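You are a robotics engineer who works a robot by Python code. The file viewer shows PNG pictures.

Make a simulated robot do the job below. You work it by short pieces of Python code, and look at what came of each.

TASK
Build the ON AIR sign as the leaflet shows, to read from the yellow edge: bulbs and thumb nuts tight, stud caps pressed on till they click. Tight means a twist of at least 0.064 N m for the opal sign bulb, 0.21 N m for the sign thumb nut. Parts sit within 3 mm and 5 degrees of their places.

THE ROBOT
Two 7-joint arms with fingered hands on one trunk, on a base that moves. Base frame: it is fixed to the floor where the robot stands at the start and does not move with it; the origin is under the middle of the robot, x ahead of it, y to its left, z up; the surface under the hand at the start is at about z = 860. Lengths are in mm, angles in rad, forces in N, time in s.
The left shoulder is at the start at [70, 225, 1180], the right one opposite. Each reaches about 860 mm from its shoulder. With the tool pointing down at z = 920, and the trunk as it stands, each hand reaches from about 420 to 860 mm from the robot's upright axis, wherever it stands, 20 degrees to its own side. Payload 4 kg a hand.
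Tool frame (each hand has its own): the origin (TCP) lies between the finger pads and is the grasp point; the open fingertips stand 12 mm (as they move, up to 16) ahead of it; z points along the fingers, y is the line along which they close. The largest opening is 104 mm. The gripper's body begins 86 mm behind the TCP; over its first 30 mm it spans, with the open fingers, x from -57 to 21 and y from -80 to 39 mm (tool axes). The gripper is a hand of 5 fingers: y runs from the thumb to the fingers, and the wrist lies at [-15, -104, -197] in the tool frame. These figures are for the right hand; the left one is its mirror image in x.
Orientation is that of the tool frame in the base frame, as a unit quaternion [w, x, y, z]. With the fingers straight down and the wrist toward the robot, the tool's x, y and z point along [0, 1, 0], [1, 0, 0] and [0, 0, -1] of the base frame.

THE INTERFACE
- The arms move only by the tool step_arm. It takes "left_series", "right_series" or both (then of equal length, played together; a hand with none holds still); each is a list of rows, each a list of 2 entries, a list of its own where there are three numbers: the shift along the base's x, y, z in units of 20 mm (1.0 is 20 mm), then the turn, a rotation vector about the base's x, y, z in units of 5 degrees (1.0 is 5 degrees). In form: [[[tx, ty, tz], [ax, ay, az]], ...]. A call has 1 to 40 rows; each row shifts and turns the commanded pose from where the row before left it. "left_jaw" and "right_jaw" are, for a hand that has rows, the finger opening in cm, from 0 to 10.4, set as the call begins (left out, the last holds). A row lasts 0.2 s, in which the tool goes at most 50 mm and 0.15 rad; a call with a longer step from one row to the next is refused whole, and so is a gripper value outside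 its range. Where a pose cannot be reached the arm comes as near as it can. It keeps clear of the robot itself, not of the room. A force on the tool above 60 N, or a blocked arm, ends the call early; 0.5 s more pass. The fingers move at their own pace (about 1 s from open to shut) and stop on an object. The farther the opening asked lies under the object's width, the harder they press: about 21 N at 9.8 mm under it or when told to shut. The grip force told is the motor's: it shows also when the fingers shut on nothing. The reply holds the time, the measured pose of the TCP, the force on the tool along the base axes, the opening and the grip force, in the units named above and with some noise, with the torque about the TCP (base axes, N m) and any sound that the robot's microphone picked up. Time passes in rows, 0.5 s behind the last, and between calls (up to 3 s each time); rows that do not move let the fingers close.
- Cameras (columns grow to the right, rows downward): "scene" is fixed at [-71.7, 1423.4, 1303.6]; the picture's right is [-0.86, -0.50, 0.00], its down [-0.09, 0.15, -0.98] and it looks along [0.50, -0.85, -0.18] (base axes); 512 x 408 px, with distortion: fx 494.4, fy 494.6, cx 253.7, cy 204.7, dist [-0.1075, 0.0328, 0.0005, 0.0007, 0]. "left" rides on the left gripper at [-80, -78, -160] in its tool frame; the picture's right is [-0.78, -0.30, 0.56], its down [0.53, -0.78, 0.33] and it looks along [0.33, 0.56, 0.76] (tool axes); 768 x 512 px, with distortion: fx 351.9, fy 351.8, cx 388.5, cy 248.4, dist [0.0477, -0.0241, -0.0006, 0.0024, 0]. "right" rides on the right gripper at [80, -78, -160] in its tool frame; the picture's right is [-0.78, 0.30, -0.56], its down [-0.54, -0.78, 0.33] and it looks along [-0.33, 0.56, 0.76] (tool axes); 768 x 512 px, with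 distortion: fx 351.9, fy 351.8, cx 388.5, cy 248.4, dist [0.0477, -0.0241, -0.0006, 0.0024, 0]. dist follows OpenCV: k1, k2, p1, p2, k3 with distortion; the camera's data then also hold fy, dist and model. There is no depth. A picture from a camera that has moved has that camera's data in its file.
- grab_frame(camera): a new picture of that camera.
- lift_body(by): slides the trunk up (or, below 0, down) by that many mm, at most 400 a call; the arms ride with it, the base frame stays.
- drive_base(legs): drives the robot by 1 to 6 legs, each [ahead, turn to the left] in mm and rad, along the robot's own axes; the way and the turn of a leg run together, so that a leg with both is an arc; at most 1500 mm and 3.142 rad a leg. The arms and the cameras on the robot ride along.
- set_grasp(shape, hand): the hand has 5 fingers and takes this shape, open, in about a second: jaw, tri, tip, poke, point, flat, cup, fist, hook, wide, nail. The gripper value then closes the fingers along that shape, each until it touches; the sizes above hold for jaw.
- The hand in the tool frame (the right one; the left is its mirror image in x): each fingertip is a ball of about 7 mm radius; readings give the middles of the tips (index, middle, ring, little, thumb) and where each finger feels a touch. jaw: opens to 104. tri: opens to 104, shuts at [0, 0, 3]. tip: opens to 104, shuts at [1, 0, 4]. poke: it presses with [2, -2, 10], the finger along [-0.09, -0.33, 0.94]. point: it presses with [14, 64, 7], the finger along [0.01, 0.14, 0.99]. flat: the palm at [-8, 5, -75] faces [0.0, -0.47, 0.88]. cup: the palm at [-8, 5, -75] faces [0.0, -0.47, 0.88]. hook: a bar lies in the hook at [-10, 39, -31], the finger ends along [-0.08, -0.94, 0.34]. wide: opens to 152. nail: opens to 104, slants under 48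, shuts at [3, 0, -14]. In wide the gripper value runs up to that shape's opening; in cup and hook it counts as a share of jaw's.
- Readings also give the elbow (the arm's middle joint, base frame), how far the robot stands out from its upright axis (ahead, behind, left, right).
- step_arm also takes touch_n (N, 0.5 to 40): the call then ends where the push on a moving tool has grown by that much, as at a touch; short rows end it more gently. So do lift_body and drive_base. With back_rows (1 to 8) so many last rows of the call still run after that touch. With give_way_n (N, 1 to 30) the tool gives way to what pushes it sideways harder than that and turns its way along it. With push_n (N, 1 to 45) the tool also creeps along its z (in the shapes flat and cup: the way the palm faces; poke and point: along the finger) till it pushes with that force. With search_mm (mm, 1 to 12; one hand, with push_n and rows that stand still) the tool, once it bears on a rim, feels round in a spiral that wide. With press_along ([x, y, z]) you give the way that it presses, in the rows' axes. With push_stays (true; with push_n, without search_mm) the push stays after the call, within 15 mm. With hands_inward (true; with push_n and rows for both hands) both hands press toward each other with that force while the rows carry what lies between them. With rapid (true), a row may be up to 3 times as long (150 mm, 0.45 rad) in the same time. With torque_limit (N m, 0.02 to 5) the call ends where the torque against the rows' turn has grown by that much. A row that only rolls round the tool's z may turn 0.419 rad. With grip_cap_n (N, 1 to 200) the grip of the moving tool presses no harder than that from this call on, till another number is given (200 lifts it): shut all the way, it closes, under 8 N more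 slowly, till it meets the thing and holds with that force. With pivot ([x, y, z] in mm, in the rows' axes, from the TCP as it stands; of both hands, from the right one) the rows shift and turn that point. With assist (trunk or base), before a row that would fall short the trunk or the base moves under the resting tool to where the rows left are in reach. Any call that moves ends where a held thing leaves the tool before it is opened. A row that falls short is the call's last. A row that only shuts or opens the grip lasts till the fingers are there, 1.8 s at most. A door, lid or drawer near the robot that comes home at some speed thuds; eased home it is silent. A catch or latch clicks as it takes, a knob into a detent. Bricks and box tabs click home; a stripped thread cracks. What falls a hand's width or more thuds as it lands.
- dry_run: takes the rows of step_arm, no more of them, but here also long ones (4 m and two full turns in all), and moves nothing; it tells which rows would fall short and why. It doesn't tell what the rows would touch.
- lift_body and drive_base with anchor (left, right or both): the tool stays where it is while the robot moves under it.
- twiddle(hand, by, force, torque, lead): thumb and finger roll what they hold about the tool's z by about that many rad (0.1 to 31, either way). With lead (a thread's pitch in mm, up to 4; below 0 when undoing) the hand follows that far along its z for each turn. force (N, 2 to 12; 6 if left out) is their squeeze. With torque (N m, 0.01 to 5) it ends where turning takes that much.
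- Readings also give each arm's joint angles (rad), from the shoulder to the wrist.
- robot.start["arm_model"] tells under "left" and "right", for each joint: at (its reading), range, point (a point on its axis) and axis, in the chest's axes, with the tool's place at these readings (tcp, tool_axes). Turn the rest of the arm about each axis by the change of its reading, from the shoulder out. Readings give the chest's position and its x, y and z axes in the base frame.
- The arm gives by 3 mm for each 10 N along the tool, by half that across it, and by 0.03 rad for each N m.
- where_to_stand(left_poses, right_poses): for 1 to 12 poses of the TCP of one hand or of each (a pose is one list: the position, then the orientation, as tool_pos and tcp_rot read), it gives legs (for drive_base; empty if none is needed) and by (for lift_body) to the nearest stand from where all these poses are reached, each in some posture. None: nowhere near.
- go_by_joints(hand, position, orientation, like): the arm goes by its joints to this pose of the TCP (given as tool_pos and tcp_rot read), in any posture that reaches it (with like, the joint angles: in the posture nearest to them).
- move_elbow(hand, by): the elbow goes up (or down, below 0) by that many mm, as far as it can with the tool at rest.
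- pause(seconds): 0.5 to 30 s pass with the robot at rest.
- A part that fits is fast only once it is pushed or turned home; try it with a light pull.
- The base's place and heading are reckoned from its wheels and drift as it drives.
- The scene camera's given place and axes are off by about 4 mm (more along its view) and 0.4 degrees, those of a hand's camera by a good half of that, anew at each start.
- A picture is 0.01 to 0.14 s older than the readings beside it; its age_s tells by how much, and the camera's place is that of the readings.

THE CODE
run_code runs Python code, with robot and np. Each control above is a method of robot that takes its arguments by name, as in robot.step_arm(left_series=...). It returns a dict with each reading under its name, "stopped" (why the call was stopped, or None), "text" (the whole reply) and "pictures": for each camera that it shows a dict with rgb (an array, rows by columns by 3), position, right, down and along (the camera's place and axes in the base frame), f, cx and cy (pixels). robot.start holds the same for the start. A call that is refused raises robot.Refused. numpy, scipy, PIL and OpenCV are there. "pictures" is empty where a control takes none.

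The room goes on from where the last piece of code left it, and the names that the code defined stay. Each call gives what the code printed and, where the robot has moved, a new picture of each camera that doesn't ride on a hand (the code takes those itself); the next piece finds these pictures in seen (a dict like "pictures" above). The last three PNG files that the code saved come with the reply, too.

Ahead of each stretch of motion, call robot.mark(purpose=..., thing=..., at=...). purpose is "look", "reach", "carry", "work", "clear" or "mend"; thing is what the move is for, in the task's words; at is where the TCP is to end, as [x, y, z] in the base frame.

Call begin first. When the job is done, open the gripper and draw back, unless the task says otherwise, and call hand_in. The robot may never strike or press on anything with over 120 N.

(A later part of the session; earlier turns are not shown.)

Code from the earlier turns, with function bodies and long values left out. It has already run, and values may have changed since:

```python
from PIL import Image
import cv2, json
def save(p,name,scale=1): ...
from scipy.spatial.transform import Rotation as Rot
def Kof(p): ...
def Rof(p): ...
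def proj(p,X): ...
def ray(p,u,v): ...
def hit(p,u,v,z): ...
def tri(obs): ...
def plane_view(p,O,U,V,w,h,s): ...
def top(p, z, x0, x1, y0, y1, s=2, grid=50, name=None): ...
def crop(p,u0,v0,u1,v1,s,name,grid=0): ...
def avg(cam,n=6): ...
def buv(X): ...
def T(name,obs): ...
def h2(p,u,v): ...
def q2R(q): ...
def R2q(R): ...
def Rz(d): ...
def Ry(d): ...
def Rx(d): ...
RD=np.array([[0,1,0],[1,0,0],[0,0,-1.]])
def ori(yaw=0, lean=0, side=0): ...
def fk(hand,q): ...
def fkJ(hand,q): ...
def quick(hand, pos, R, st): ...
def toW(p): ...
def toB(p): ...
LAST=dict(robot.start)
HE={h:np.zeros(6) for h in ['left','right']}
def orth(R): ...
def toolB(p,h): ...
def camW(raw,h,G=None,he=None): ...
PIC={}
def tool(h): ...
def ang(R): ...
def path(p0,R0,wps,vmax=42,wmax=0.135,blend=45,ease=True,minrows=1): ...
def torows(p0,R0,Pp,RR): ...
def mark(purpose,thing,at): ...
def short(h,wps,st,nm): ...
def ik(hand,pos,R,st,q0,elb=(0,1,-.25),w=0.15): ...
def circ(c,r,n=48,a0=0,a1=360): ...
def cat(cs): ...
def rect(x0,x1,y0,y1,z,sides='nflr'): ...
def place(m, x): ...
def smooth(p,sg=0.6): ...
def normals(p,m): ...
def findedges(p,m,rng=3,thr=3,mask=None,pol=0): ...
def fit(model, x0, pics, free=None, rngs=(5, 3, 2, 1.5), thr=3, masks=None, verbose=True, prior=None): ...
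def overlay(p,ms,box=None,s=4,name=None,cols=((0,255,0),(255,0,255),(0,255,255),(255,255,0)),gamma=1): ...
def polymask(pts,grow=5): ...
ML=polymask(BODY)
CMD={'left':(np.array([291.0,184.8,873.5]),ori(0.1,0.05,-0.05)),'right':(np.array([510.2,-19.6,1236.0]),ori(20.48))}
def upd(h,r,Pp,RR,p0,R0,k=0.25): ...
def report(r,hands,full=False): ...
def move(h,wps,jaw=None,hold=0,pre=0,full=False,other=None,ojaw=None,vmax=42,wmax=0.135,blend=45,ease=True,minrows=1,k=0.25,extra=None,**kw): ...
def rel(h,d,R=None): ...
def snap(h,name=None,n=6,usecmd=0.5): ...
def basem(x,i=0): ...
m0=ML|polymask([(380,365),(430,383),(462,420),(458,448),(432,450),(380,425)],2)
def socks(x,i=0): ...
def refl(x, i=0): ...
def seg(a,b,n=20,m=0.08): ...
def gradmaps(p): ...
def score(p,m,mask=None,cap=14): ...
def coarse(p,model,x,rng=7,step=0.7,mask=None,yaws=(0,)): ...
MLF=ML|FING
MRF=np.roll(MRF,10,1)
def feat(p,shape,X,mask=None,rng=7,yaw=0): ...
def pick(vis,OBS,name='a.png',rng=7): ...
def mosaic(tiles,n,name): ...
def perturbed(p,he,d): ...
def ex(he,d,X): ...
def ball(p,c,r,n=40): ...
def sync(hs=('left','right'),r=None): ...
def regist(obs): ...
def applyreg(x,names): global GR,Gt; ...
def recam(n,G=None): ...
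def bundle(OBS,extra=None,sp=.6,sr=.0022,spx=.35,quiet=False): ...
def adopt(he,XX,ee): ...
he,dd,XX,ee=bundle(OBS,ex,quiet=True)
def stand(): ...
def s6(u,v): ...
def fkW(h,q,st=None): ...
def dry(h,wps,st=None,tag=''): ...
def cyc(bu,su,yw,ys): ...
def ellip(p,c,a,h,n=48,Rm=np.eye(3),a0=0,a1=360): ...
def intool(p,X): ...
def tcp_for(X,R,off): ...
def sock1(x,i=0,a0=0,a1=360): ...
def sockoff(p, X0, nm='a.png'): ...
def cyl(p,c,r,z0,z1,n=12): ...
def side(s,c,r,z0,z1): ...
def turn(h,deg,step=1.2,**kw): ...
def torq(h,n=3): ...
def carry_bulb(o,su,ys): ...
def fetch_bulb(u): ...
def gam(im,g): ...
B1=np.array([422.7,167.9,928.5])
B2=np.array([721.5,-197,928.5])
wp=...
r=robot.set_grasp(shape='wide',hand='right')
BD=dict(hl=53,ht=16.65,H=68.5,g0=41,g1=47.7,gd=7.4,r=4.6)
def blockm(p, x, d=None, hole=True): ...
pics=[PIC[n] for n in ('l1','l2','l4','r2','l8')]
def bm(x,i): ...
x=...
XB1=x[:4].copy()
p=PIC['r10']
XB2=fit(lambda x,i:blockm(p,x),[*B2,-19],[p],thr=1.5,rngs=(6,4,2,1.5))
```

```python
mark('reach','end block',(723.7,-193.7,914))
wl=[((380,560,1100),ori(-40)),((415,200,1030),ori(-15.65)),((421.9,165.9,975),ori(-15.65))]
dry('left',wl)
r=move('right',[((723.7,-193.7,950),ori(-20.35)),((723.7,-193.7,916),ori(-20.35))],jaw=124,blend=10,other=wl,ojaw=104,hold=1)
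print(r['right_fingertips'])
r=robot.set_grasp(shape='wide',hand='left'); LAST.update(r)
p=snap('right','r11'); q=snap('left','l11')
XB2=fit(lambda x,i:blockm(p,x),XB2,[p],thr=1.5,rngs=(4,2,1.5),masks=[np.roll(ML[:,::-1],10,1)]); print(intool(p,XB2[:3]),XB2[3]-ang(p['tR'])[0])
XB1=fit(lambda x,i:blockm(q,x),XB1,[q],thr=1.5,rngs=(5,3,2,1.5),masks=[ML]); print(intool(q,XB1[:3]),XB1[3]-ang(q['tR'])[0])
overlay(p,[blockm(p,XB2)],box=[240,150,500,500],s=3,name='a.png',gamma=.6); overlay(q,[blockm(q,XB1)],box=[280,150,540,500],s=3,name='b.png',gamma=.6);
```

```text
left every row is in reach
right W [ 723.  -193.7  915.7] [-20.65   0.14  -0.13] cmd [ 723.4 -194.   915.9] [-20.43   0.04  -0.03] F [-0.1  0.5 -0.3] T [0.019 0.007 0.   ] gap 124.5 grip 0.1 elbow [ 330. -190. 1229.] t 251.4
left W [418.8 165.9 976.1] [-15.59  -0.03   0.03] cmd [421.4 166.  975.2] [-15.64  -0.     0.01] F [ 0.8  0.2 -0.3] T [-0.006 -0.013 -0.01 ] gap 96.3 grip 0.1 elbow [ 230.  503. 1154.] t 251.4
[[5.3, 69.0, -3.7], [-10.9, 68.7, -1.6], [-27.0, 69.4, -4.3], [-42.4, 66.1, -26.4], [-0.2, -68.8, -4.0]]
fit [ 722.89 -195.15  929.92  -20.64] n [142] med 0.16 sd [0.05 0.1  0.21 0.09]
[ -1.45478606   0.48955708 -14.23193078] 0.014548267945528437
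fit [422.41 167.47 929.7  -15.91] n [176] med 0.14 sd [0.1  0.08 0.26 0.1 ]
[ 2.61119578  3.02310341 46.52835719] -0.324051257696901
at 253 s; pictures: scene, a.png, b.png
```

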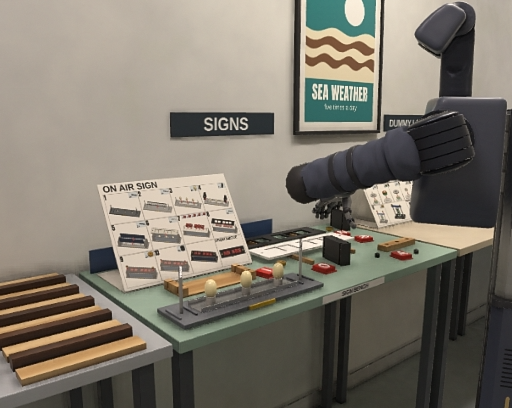

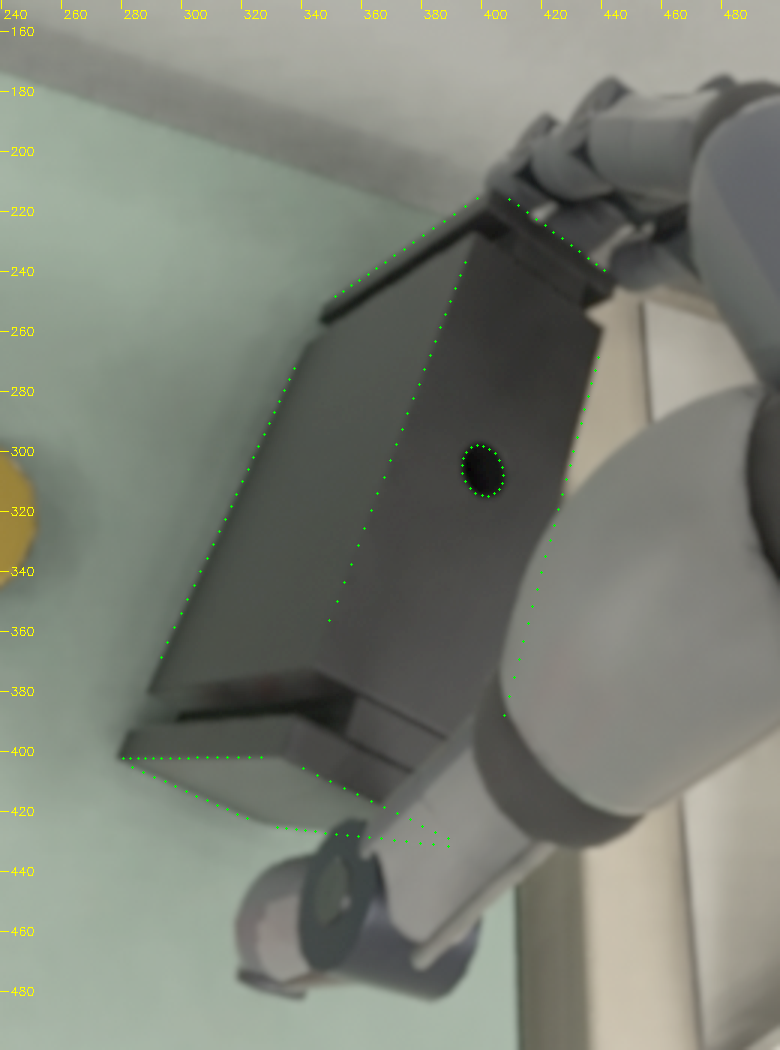

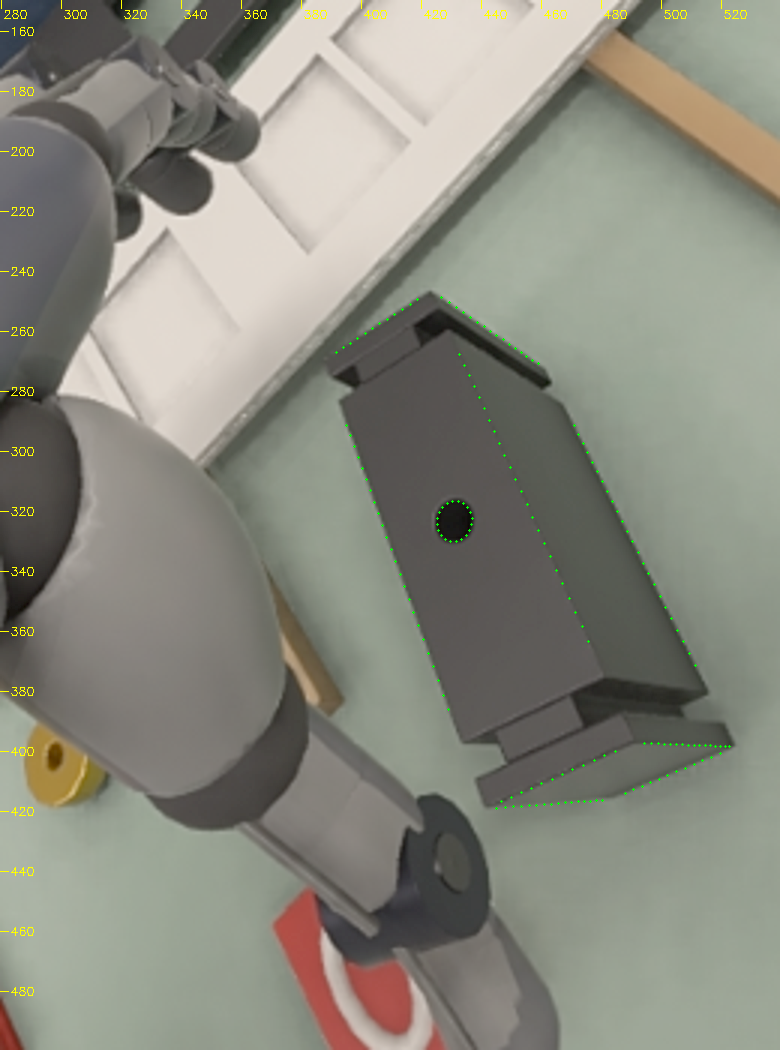

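```python
dl=CMD['left'][1]@np.array([0.1,3.0,0])
mark('reach','end block',CMD['left'][0]+dl-[0,0,60])
r=move('left',[rel('left',dl+[0,0,-25],Rz(-.25)@CMD['left'][1]),rel('left',dl+[0,0,-60.3],Rz(-.25)@CMD['left'][1])],jaw=124,vmax=20,blend=8,other=[rel('right',(0.3,0.3,0))],ojaw=80,hold=1,grip_cap_n=200)
print(r['right_fingertips'])
p=snap('right','r12'); q=snap('left','l12')
MR=np.roll(ML[:,::-1],10,1)
XB2=fit(lambda x,i:blockm(p,x),XB2,[p],thr=1.5,rngs=(4,2,1.5),masks=[MR]); print(intool(p,XB2[:3]),XB2[3]-ang(p['tR'])[0])
XB1=fit(lambda x,i:blockm(q,x),XB1,[q],thr=1.5,rngs=(5,3,2,1.5),masks=[ML]); print(intool(q,XB1[:3]),XB1[3]-ang(q['tR'])[0])
overlay(p,[blockm(p,XB2)],box=[240,150,500,500],s=3,name='a.png',gamma=.6); overlay(q,[blockm(q,XB1)],box=[280,150,540,500],s=3,name='b.png',gamma=.6);
```

```text
right_touch: [[6.9, 55.5, -10.9], [-10.4, 54.8, 4.1], -, -, [1.2, -53.8, -11.2]]
left W [423.8 164.8 915.7] [-15.9   -0.07  -0.  ] cmd [424.2 165.4 915.1] [-15.89  -0.02   0.  ] F [-0.4  0.1 -0.5] T [ 0.    0.   -0.01] gap 123.7 grip 0.0 elbow [ 215.  500. 1115.] t 254.6
right W [ 722.4 -193.1  918.2] [-20.59   0.21  -0.06] cmd [ 723.3 -193.5  916.4] [-20.47   0.08  -0.04] F [-1.7  0.4  2.8] T [ 0.074 -0.111  0.08 ] gap 96.7 grip 20.7 elbow [ 329. -188. 1224.] t 254.6
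[[5.9, 63.3, 0.6], [-11.2, 59.9, 3.3], [-26.9, 53.1, -0.3], [-43.5, 49.5, -15.3], [-0.6, -59.1, 1.1]]
fit [ 722.24 -194.68  929.99  -20.76] n [139] med 0.18 sd [0.05 0.13 0.25 0.1 ]
[ -1.57947114   0.43634973 -11.81360187] -0.17408499518948872
fit [423.58 166.91 929.19 -16.16] n [136] med 0.1 sd [0.08 0.07 0.21 0.08]
[  1.97900764  -0.7622617  -13.4880467 ] -0.2620107605033777
at 255 s; pictures: scene, a.png, b.png
```

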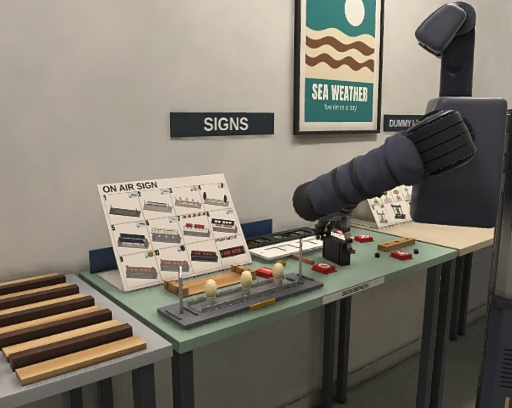

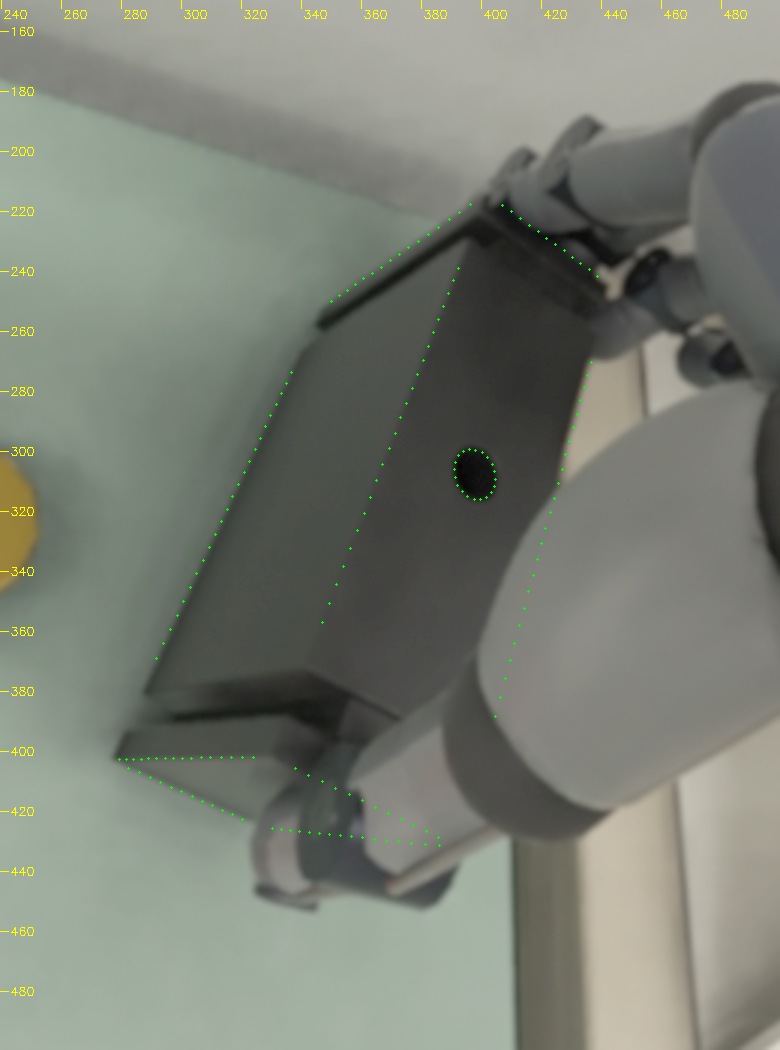

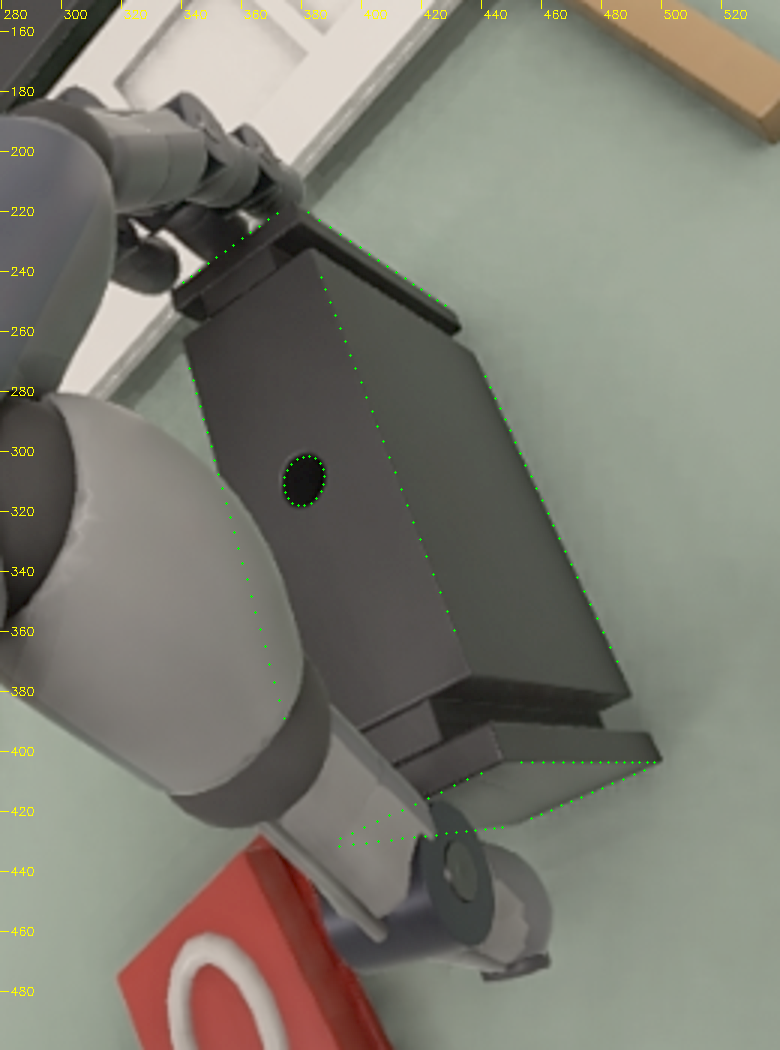

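```python
r=move('left',[rel('left',(-0.6,0,0))],jaw=80,hold=3); print(r['left_fingertips'])
mark('carry','end block',CMD['left'][0]+[0,0,40])
r=move('left',[rel('left',(0,0,40))],vmax=20,other=[rel('right',(-3,1,40))],hold=2)
print(r['left_fingertips'],r['right_fingertips'])
p=snap('right','r13'); q=snap('left','l13')
def inhand(p,x):
    R=Rz(x[3])@Ry(x[4])@Rx(x[5]); Rrel=p['tR'].T@R; o=intool(p,x[:3]); print('  in tool',np.round(o,2),'rel. angles',np.round(Rot.from_matrix(RD@Rrel).as_euler('ZYX',degrees=True),2)); return o,Rrel
XB2=fit(lambda x,i:blockm(p,x),[*(p['tp']+p['tR']@[-1.6,.4,-12]),-20.7,0,0],[p],thr=1.5,rngs=(5,3,2,1.5),masks=[MR]); HR=inhand(p,XB2)
XB1=fit(lambda x,i:blockm(q,x),[*(q['tp']+q['tR']@[2,0,-12]),-16.1,0,0],[q],thr=1.5,rngs=(5,3,2,1.5),masks=[ML]); HL=inhand(q,XB1)
overlay(p,[blockm(p,XB2)],box=[240,150,500,500],s=3,name='a.png',gamma=.6); overlay(q,[blockm(q,XB1)],box=[280,150,540,500],s=3,name='b.png',gamma=.6);
```

```text
left_touch: [[-6.6, 55.1, -12.8], [11.2, 55.3, 4.4], -, -, [-1.1, -52.8, -13.2]]
   right_touch: [[7.4, 54.8, -10.7], [-10.0, 54.9, 3.3], -, -, [0.9, -53.1, -11.0]]
left W [421.6 165.9 917.8] [-16.12  -0.27   0.  ] cmd [423.1 165.5 915.6] [-15.95  -0.08   0.  ] F [-0.8 -0.5  3.4] T [-0.061  0.02   0.   ] gap 99.8 grip 21.4 elbow [ 218.  498. 1116.] t 256.0
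[[-5.9, 64.1, -0.1], [10.9, 59.1, 4.7], [27.7, 54.0, -0.1], [43.3, 53.2, -17.0], [0.5, -61.9, 0.5]]
   left_touch: [[-7.0, 54.0, -11.3], [10.8, 55.1, 3.9], -, -, [-1.2, -52.7, -12.0]]
   right_touch: [[7.3, 55.5, -10.4], [-10.7, 55.0, 3.9], -, -, [0.5, -53.2, -9.6]]
left W [423.4 164.8 955. ] [-16.22  -0.15  -0.  ] cmd [423.3 165.4 955.4] [-16.02  -0.1    0.  ] F [ 0.   0.5 -2.1] T [-0.011  0.028  0.02 ] gap 100.9 grip 21.0 elbow [ 220.  501. 1131.] t 257.4
right W [ 721.6 -192.3  956.9] [-20.65   0.16  -0.22] cmd [ 720.5 -192.5  956.5] [-20.51   0.1   -0.09] F [-0.2  0.  -2.2] T [ 0.005 -0.041 -0.02 ] gap 98.7 grip 20.8 elbow [ 320. -198. 1241.] t 257.4
[[-6.4, 60.9, 0.6], [10.1, 59.2, 4.0], [27.7, 54.0, -0.1], [43.3, 53.2, -17.0], [-0.3, -61.5, 1.0]] [[5.9, 63.3, 0.6], [-11.3, 59.2, 4.0], [-26.9, 53.1, -0.3], [-43.1, 51.8, -16.0], [-0.7, -61.1, 1.0]]
fit [ 721.38 -193.35  967.64  -20.46   -0.14   -3.79] n [137] med 0.22 sd [0.11 0.16 0.28 0.12 0.15 0.09]
  in tool [ -1.16   0.17 -10.7 ] rel. angles [ 0.19  0.01 -3.57]
fit [425.4  166.35 964.96 -16.04   0.84   1.93] n [136] med 0.17 sd [0.16 0.14 0.35 0.09 0.11 0.1 ]
  in tool [ 2.08  1.47 -9.96] rel. angles [0.18 0.7  1.93]
at 257 s; pictures: scene, a.png, b.png
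```

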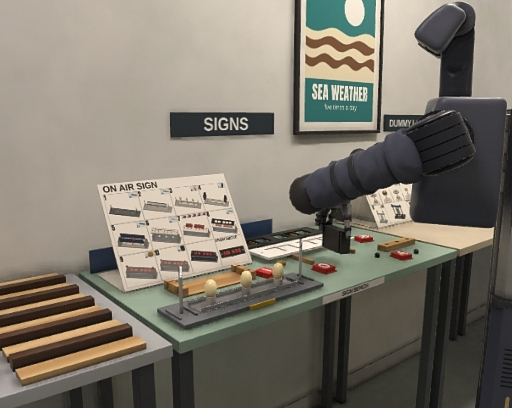

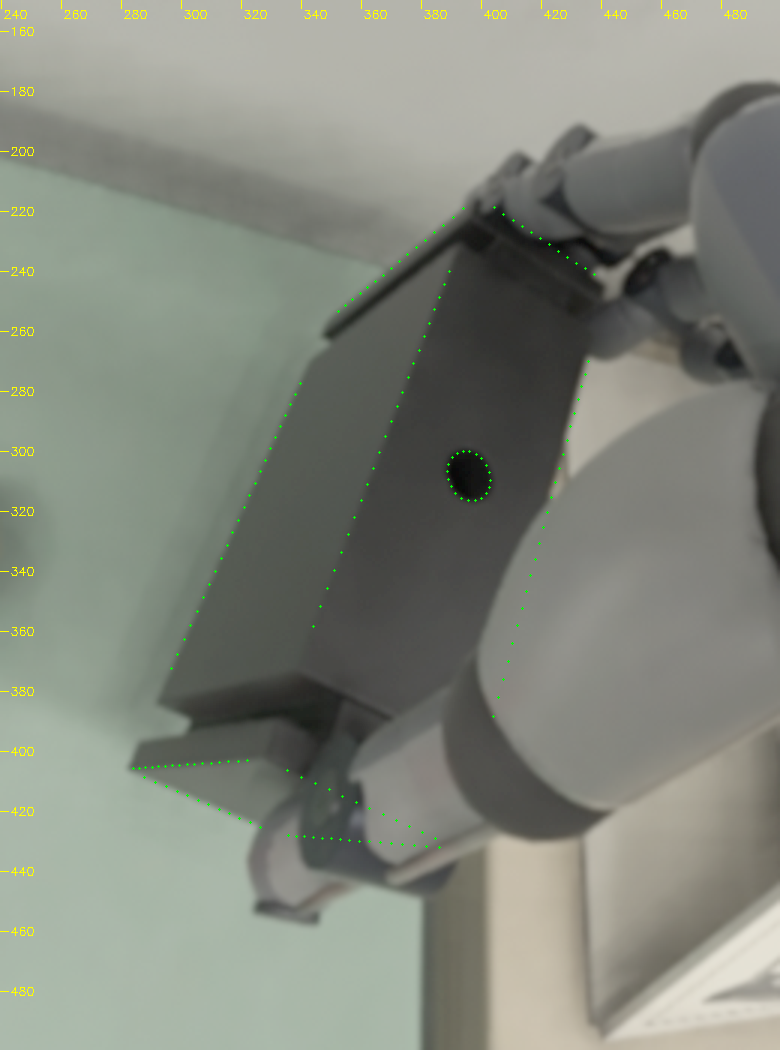

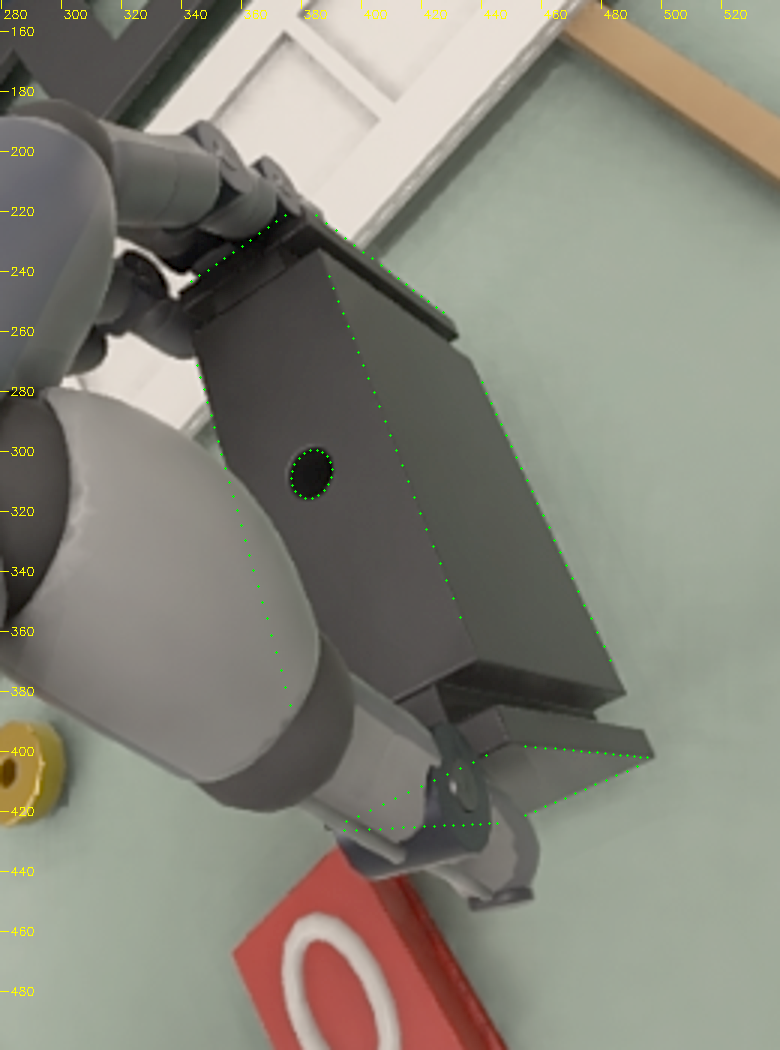

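```python
def toolfor(H,X,R=np.eye(3)):
    Rt=R@H[1].T; return np.array(X,float)-Rt@H[0],Rt
STUD={'R':np.array([337.4,411.1,985.2]),'L':np.array([337.5,780.9,985.2])}
tl=toolfor(HL,STUD['L']+[0,0,69+12]); tr=toolfor(HR,STUD['R']+[0,0,69+12])
wl=[((428,200,1040),ori(-12)),((425,330,1075),ori(-8)),((390,600,1075),ori(0)),(tl[0]+[0,0,12],tl[1]),tl]
wr=[((705,-175,1040),ori(-18)),((600,20,1075),ori(-10)),((450,270,1075),ori(0)),(tr[0]+[0,0,12],tr[1]),tr]
ok=dry('left',wl+[(tl[0]-[0,0,125],tl[1])])
print(tl[0],ang(tl[1]),tr[0],ang(tr[1]))
if ok:
    mark('carry','end block',tl[0])
    r=move('left',wl,other=wr,vmax=38,blend=30,hold=2); print(r['left_joint angles'],r['right_joint angles'])
    p=snap('right','r14'); q=snap('left','l14'); save(p,'a.png',2); save(q,'b.png',2)
    s=snap('scene','s7'); crop(s,150,190,330,330,8,'c.png',10)
```

```text
left every row is in reach
[ 336.1415824   778.48757197 1056.29361042] [-0.18  0.7  -1.93] [ 337.23288704  412.92487939 1055.59126524] [-0.19  0.    3.57]
   left_touch: [[-7.1, 54.3, -8.5], [11.0, 53.6, 3.1], -, -, [0.2, -54.5, -12.2]]
   right_touch: [[5.9, 53.4, -9.2], [-10.5, 54.9, 4.8], -, -, [0.5, -54.1, -9.2]]
left W [ 336.8  778.9 1056. ] [-0.09  0.81 -1.91] cmd [ 336.3  778.5 1056.2] [-0.16  0.73 -1.92] F [-0.1  0.4 -1.8] T [-0.009 -0.004  0.   ] gap 105.7 grip 20.8 elbow [ -79.  797. 1230.] t 262.9
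right W [ 336.9  413.5 1055.7] [-0.35 -0.13  3.32] cmd [ 337.2  412.9 1055.6] [-0.23 -0.03  3.51] F [-0.   1.3 -1.5] T [-0.013  0.006 -0.02 ] gap 98.8 grip 21.1 elbow [ 432.  170. 1351.] t 262.9
[1.321, 1.131, -1.274, 1.695, 1.466, -0.993, 0.066] [1.871, 0.222, -1.852, 2.183, -1.908, 1.691, -0.681]
at 263 s; pictures: scene, a.png, b.png, c.png
```

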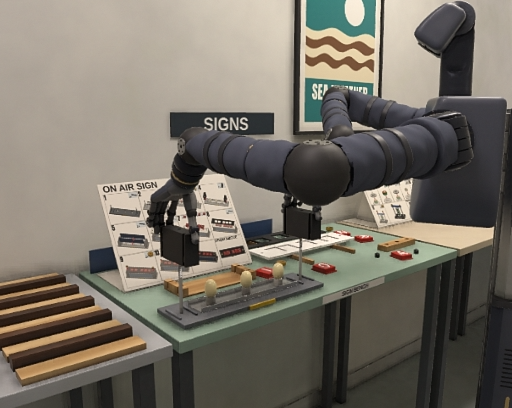

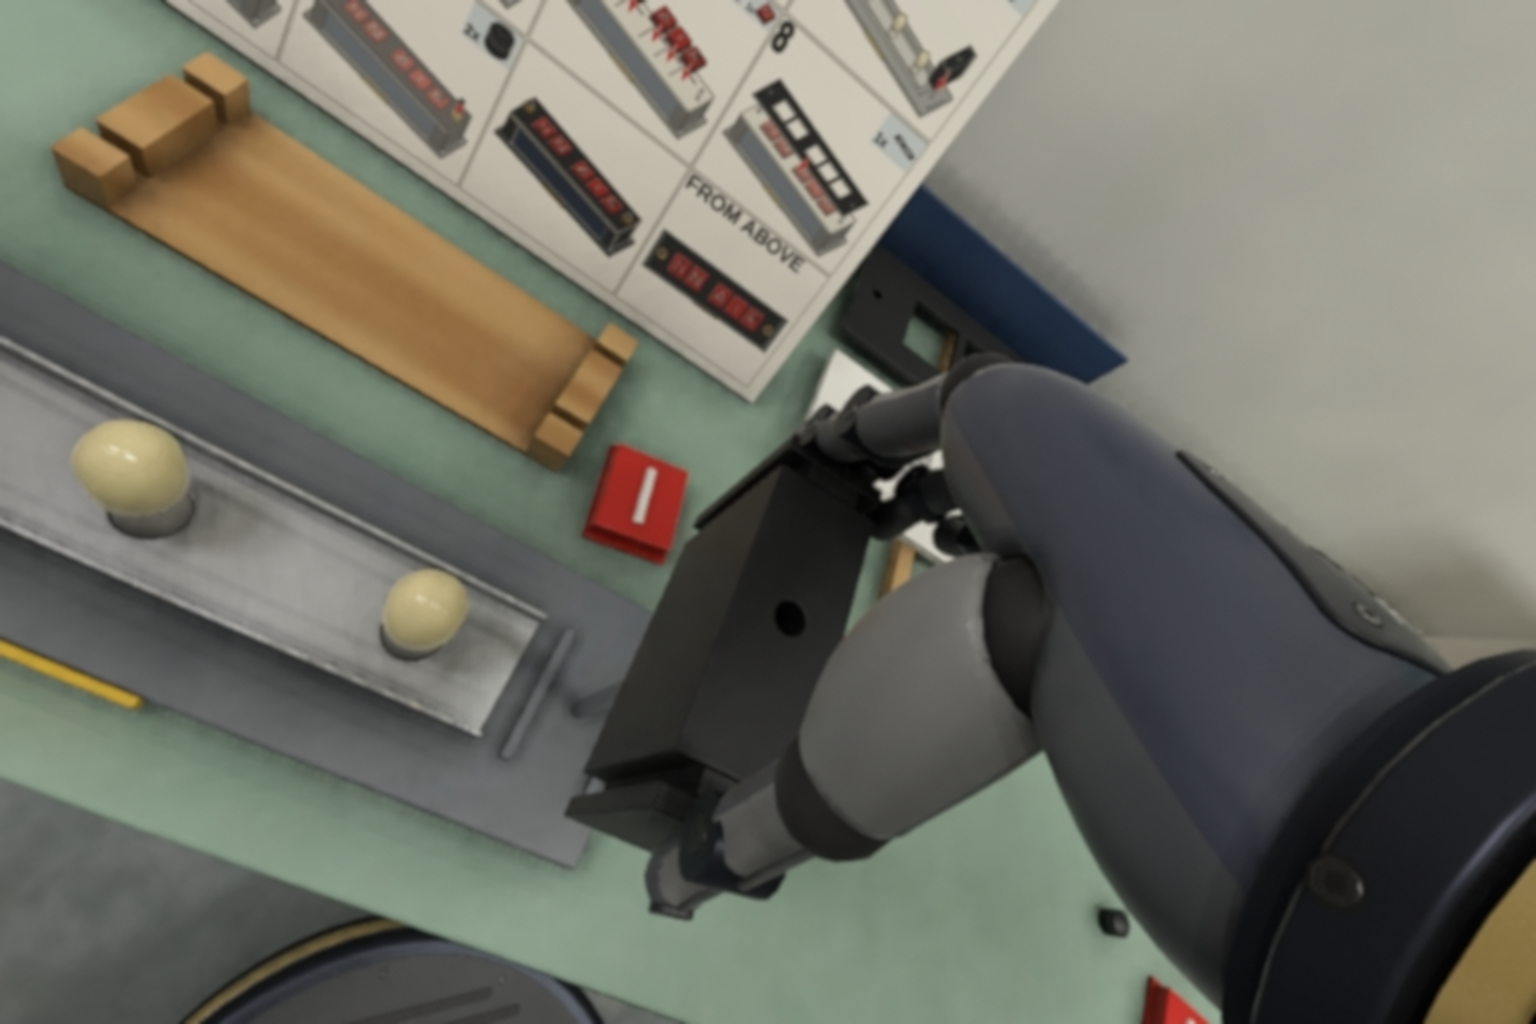

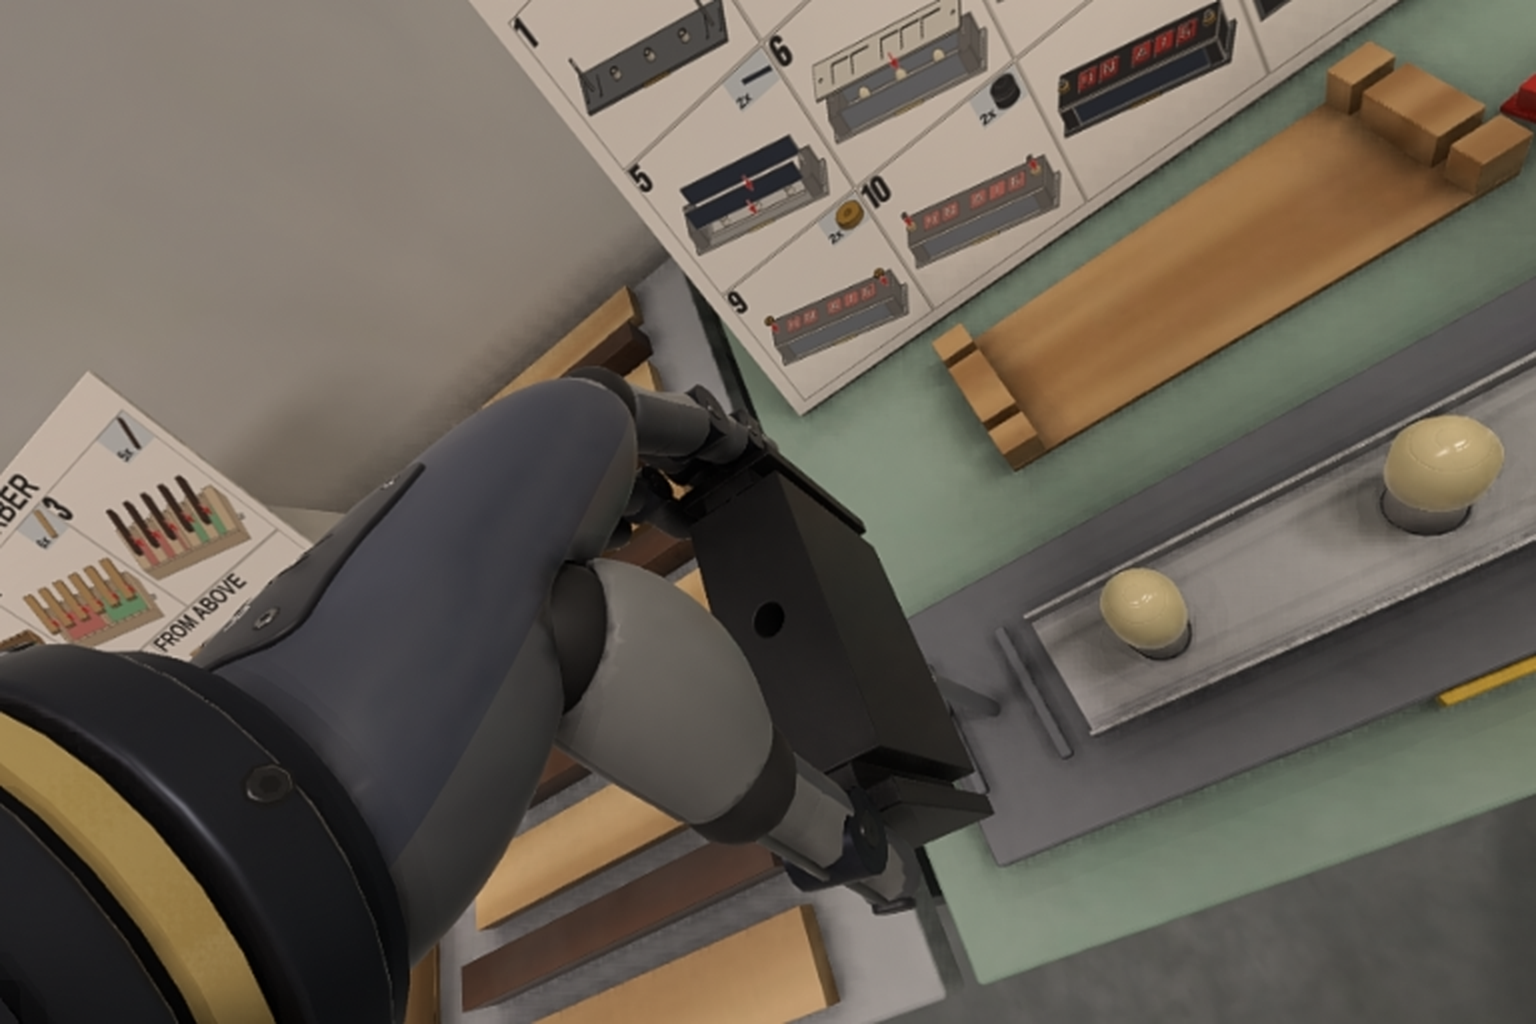

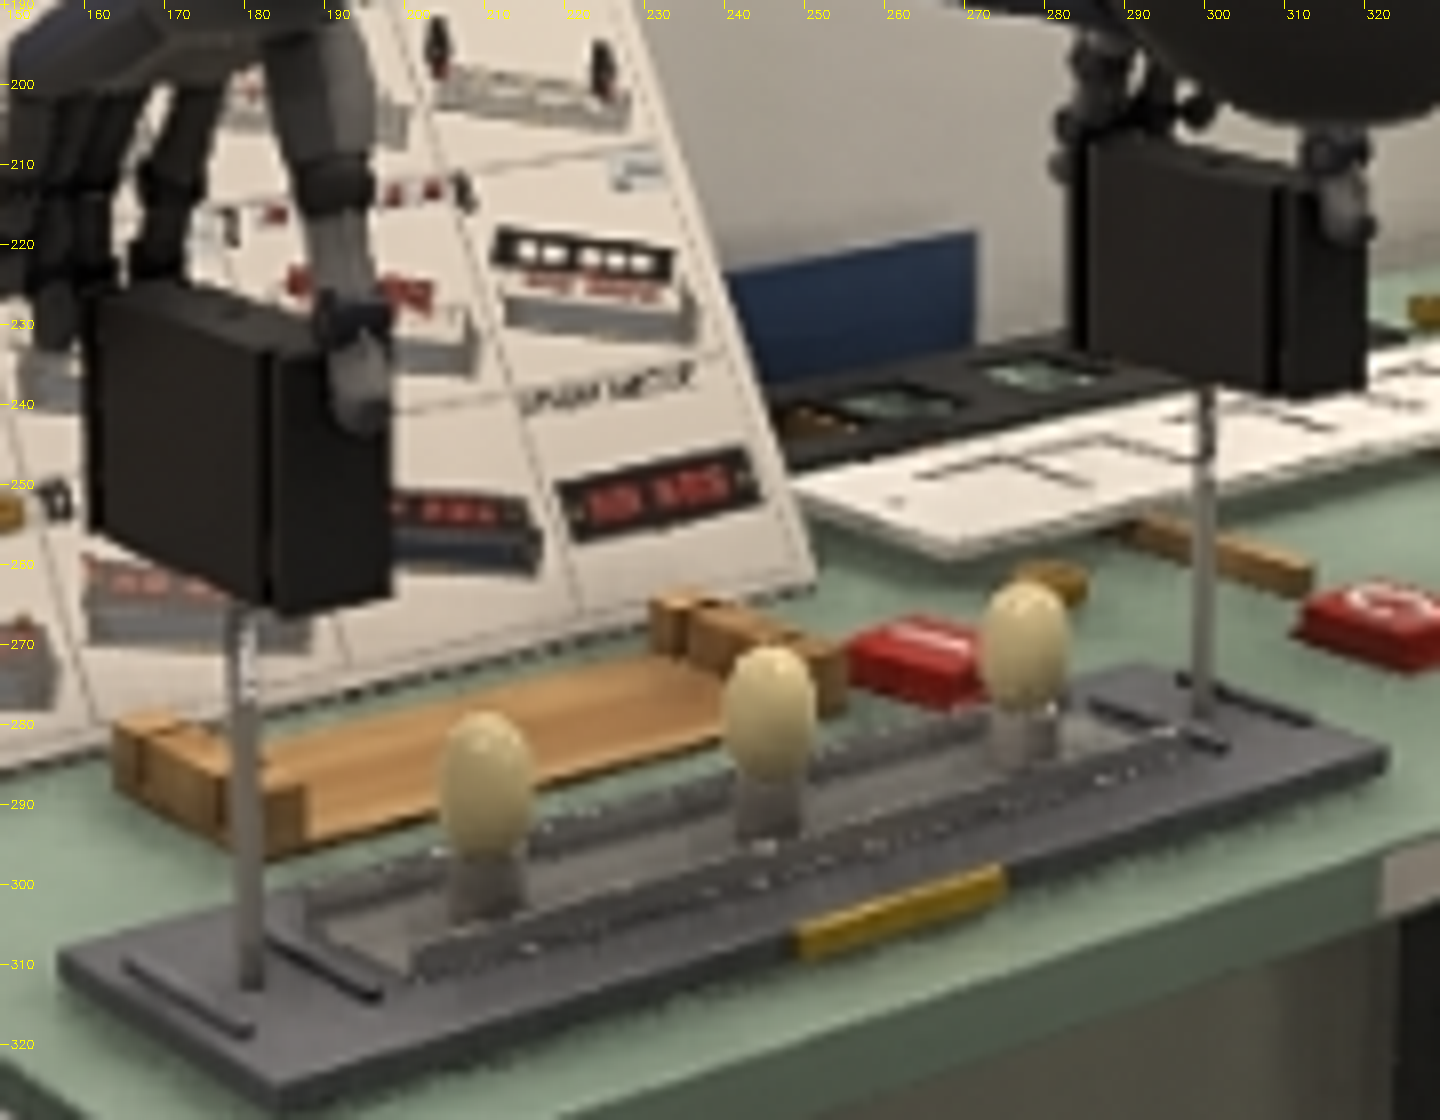

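```python
SC=np.array([337.4,596.0,0.])
PD=dict(hw=59.,hl=212.5,z=872.,zr=876.,yl=40.)
def platem(p,d=None):
    d=d or PD; hw,hl,z=d['hw'],d['hl'],d['z']; c=p['position']-SC
    zn=860 if c[0]<-hw else z; zf=860 if c[0]>hw else z; zl=860 if c[1]>hl else z; zr=860 if c[1]<-hl else z
    cs=[seg((-hw,-hl,zn),(-hw,-48,zn),30,.03),seg((-hw,48,zn),(-hw,hl,zn),30,.03),seg((hw,-hl,zf),(hw,hl,zf),60,.02),seg((-hw,hl,zl),(hw,hl,zl),24),seg((-hw,-hl,zr),(hw,-hl,zr),24)]
    return cat(cs)
def refined(n): return perturbed(PIC[n],HE[PIC[n]['h']],dd[n])
pics=[refined(n) for n in ('l0','l8','l9','r1')]
def pm(x,i): return place(platem(pics[i],dict(PD,hw=x[0],hl=x[1],z=x[2])),[SC[0]+x[3],SC[1]+x[4],0,x[5]])
x=fit(pm,[59,212.5,872,0,0,0],pics,masks=[m0,MLF,MLF,MRF],rngs=(2,1.5,1.2),thr=2)
a=overlay(pics[1],[pm(x,1)],box=[430,130,700,512],s=3); b=overlay(pics[2],[pm(x,2)],box=[370,10,510,330],s=4)
Image.fromarray(a).save('a.png');Image.fromarray(b).save('b.png')
```

```text
fit [ 58.63 212.06 874.51   0.27  -0.65   0.05] n [127, 112, 157, 56] med 0.3 sd [0.06 0.11 0.3  0.08 0.11 0.03]
at 263 s; pictures: a.png, b.png
```

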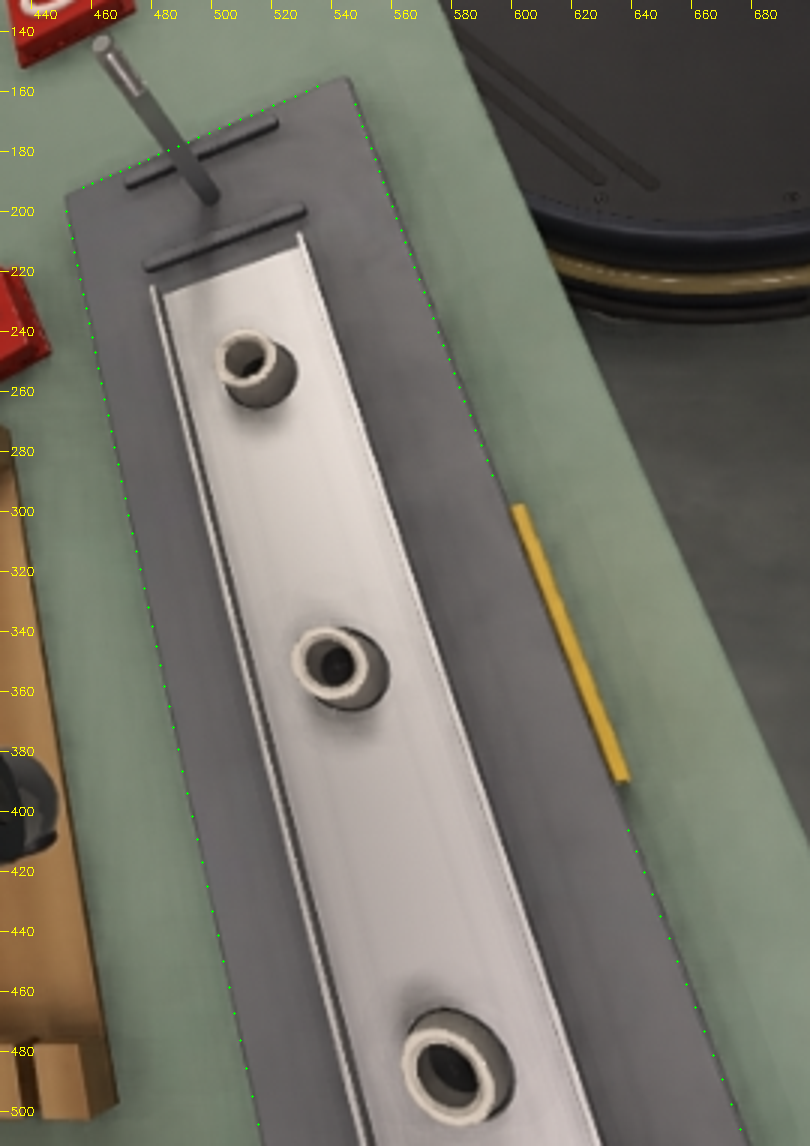

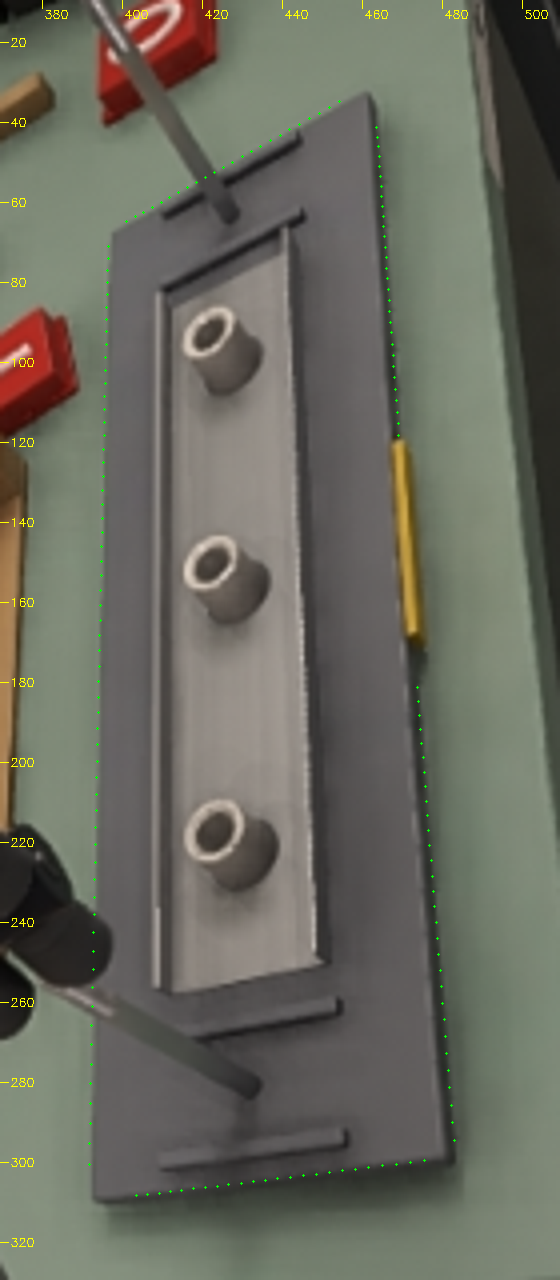

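```python
PD.update(hw=58.6,hl=212.1,z=874.)
def blockmask(p,x,grow=4):
    d=BD; P_=np.array([[a*d['hl'],b*d['ht'],c*d['H']] for a in(-1,1) for b in(-1,1) for c in(0,-1)]); uv=proj(p,place((P_,P_),x)[0])
    return polymask(cv2.convexHull(uv.astype(np.float32))[:,0],grow)
def signm(p,x,studs='LR',zt=930,bulbs=(-1,0,1)):
    R=Rz(x[3]);T_=lambda q:R@np.array(q)+x[:3]
    cs=[place(platem(p),x[:4])]
    for s in studs:
        c=T_([0,184.9 if s=='L' else -184.9,0]); cs.append(cyl(p,c,3.9,c[2]+878,c[2]+zt,20))
    for k in bulbs: cs.append(ellip(p,T_([0,k*104.9,914.5]),14.1,23,40,a0=-70,a1=130))
    return cat(cs)
res={}
for nm,H,mk_,st,bl in [('r14',HR,MRF,'R',(-1,0)),('l14',HL,MLF,'L',(0,1))]:
    p=PIC[nm]; R0=p['tR']@H[1]; e=Rot.from_matrix(R0).as_euler('ZYX',degrees=True)
    xb_=fit(lambda x,i:blockm(p,x),[*(p['tp']+p['tR']@H[0]),*e],[p],thr=1.2,rngs=(5,3,2,1.5),masks=[MR if nm[0]=='r' else ML]); Hn=inhand(p,xb_)
    xs_=fit(lambda x,i:signm(p,x,st,bulbs=()),[*SC,0],[p],free=[0,1,3],thr=1.5,rngs=(4,2,1.5),masks=[mk_|blockmask(p,xb_)])
    bot=place((np.array([[0,0,-69.]]),np.zeros((1,3))),xb_)[0][0]; stud=Rz(xs_[3])@[0,184.9 if st=='L' else -184.9,985.2]+xs_[:3]
    print(nm,'bore bottom',np.round(bot,2),'stud',np.round(stud,2)); res[nm]=(Hn,xb_,xs_,bot,stud)
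    overlay(p,[blockm(p,xb_),signm(p,xs_,st,bulbs=bl)],box=[170,200,470,450] if nm[0]=='r' else [320,200,620,450],s=5,name='a.png' if nm[0]=='r' else 'b.png',gamma=.6)
s=PIC['s7']
for nm,st in [('r14','R'),('l14','L')]:
    xb_=res[nm][1]; o,t=side(s,STUD[st],3.9,900,955)
    def f(x,i):
        xx=xb_.copy();xx[:2]+=x[0]*t;xx[2]+=x[1];xx[4]+=0; return blockm(s,xx,hole=False)
    x=fit(f,[0,0],[s],rngs=(2,1.5),thr=2); print(st,'scene: bore - stud along',t,(res[nm][3][:2]-STUD[st][:2])@t+x[0]-o[0],'hand cam',(res[nm][3][:2]-res[nm][4][:2])@t)
```

```text
fit [ 336.69  411.85 1065.33    0.12    0.29   -0.69] n [142] med 0.29 sd [0.1  0.15 0.3  0.14 0.12 0.11]
  in tool [-1.09 -0.25 -9.74] rel. angles [ 0.45  0.19 -4.02]
fit [339.5  595.85   0.    -0.34] n [92] med 0.28 sd [0.12 0.19 0.05]
r14 bore bottom [336.34 411.01 996.33] stud [338.39 410.96 985.2 ]
fit [ 336.86  781.2  1065.67   -0.08    0.26    1.56] n [141] med 0.18 sd [0.12 0.13 0.25 0.1  0.12 0.1 ]
  in tool [ 1.99  0.16 -9.71] rel. angles [0.02 1.07 3.47]
fit [339.05 595.88   0.    -0.03] n [102] med 0.1 sd [0.09 0.16 0.04]
l14 bore bottom [336.55 783.09 996.7 ] stud [339.15 780.78 985.2 ]
fit [-0.38 -2.12] n [144] med 0.19 sd [0.36 0.2 ]
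R scene: bore - stud along [0.70509882 0.70910906] -1.703366151752177 hand cam -1.409527216091015
fit [-0.18 -0.11] n [145] med 0.16 sd [0.26 0.16]
L scene: bore - stud along [0.50533461 0.86292348] 1.4510780390678655 hand cam 0.6791617303922298
at 263 s; pictures: a.png, b.png
```

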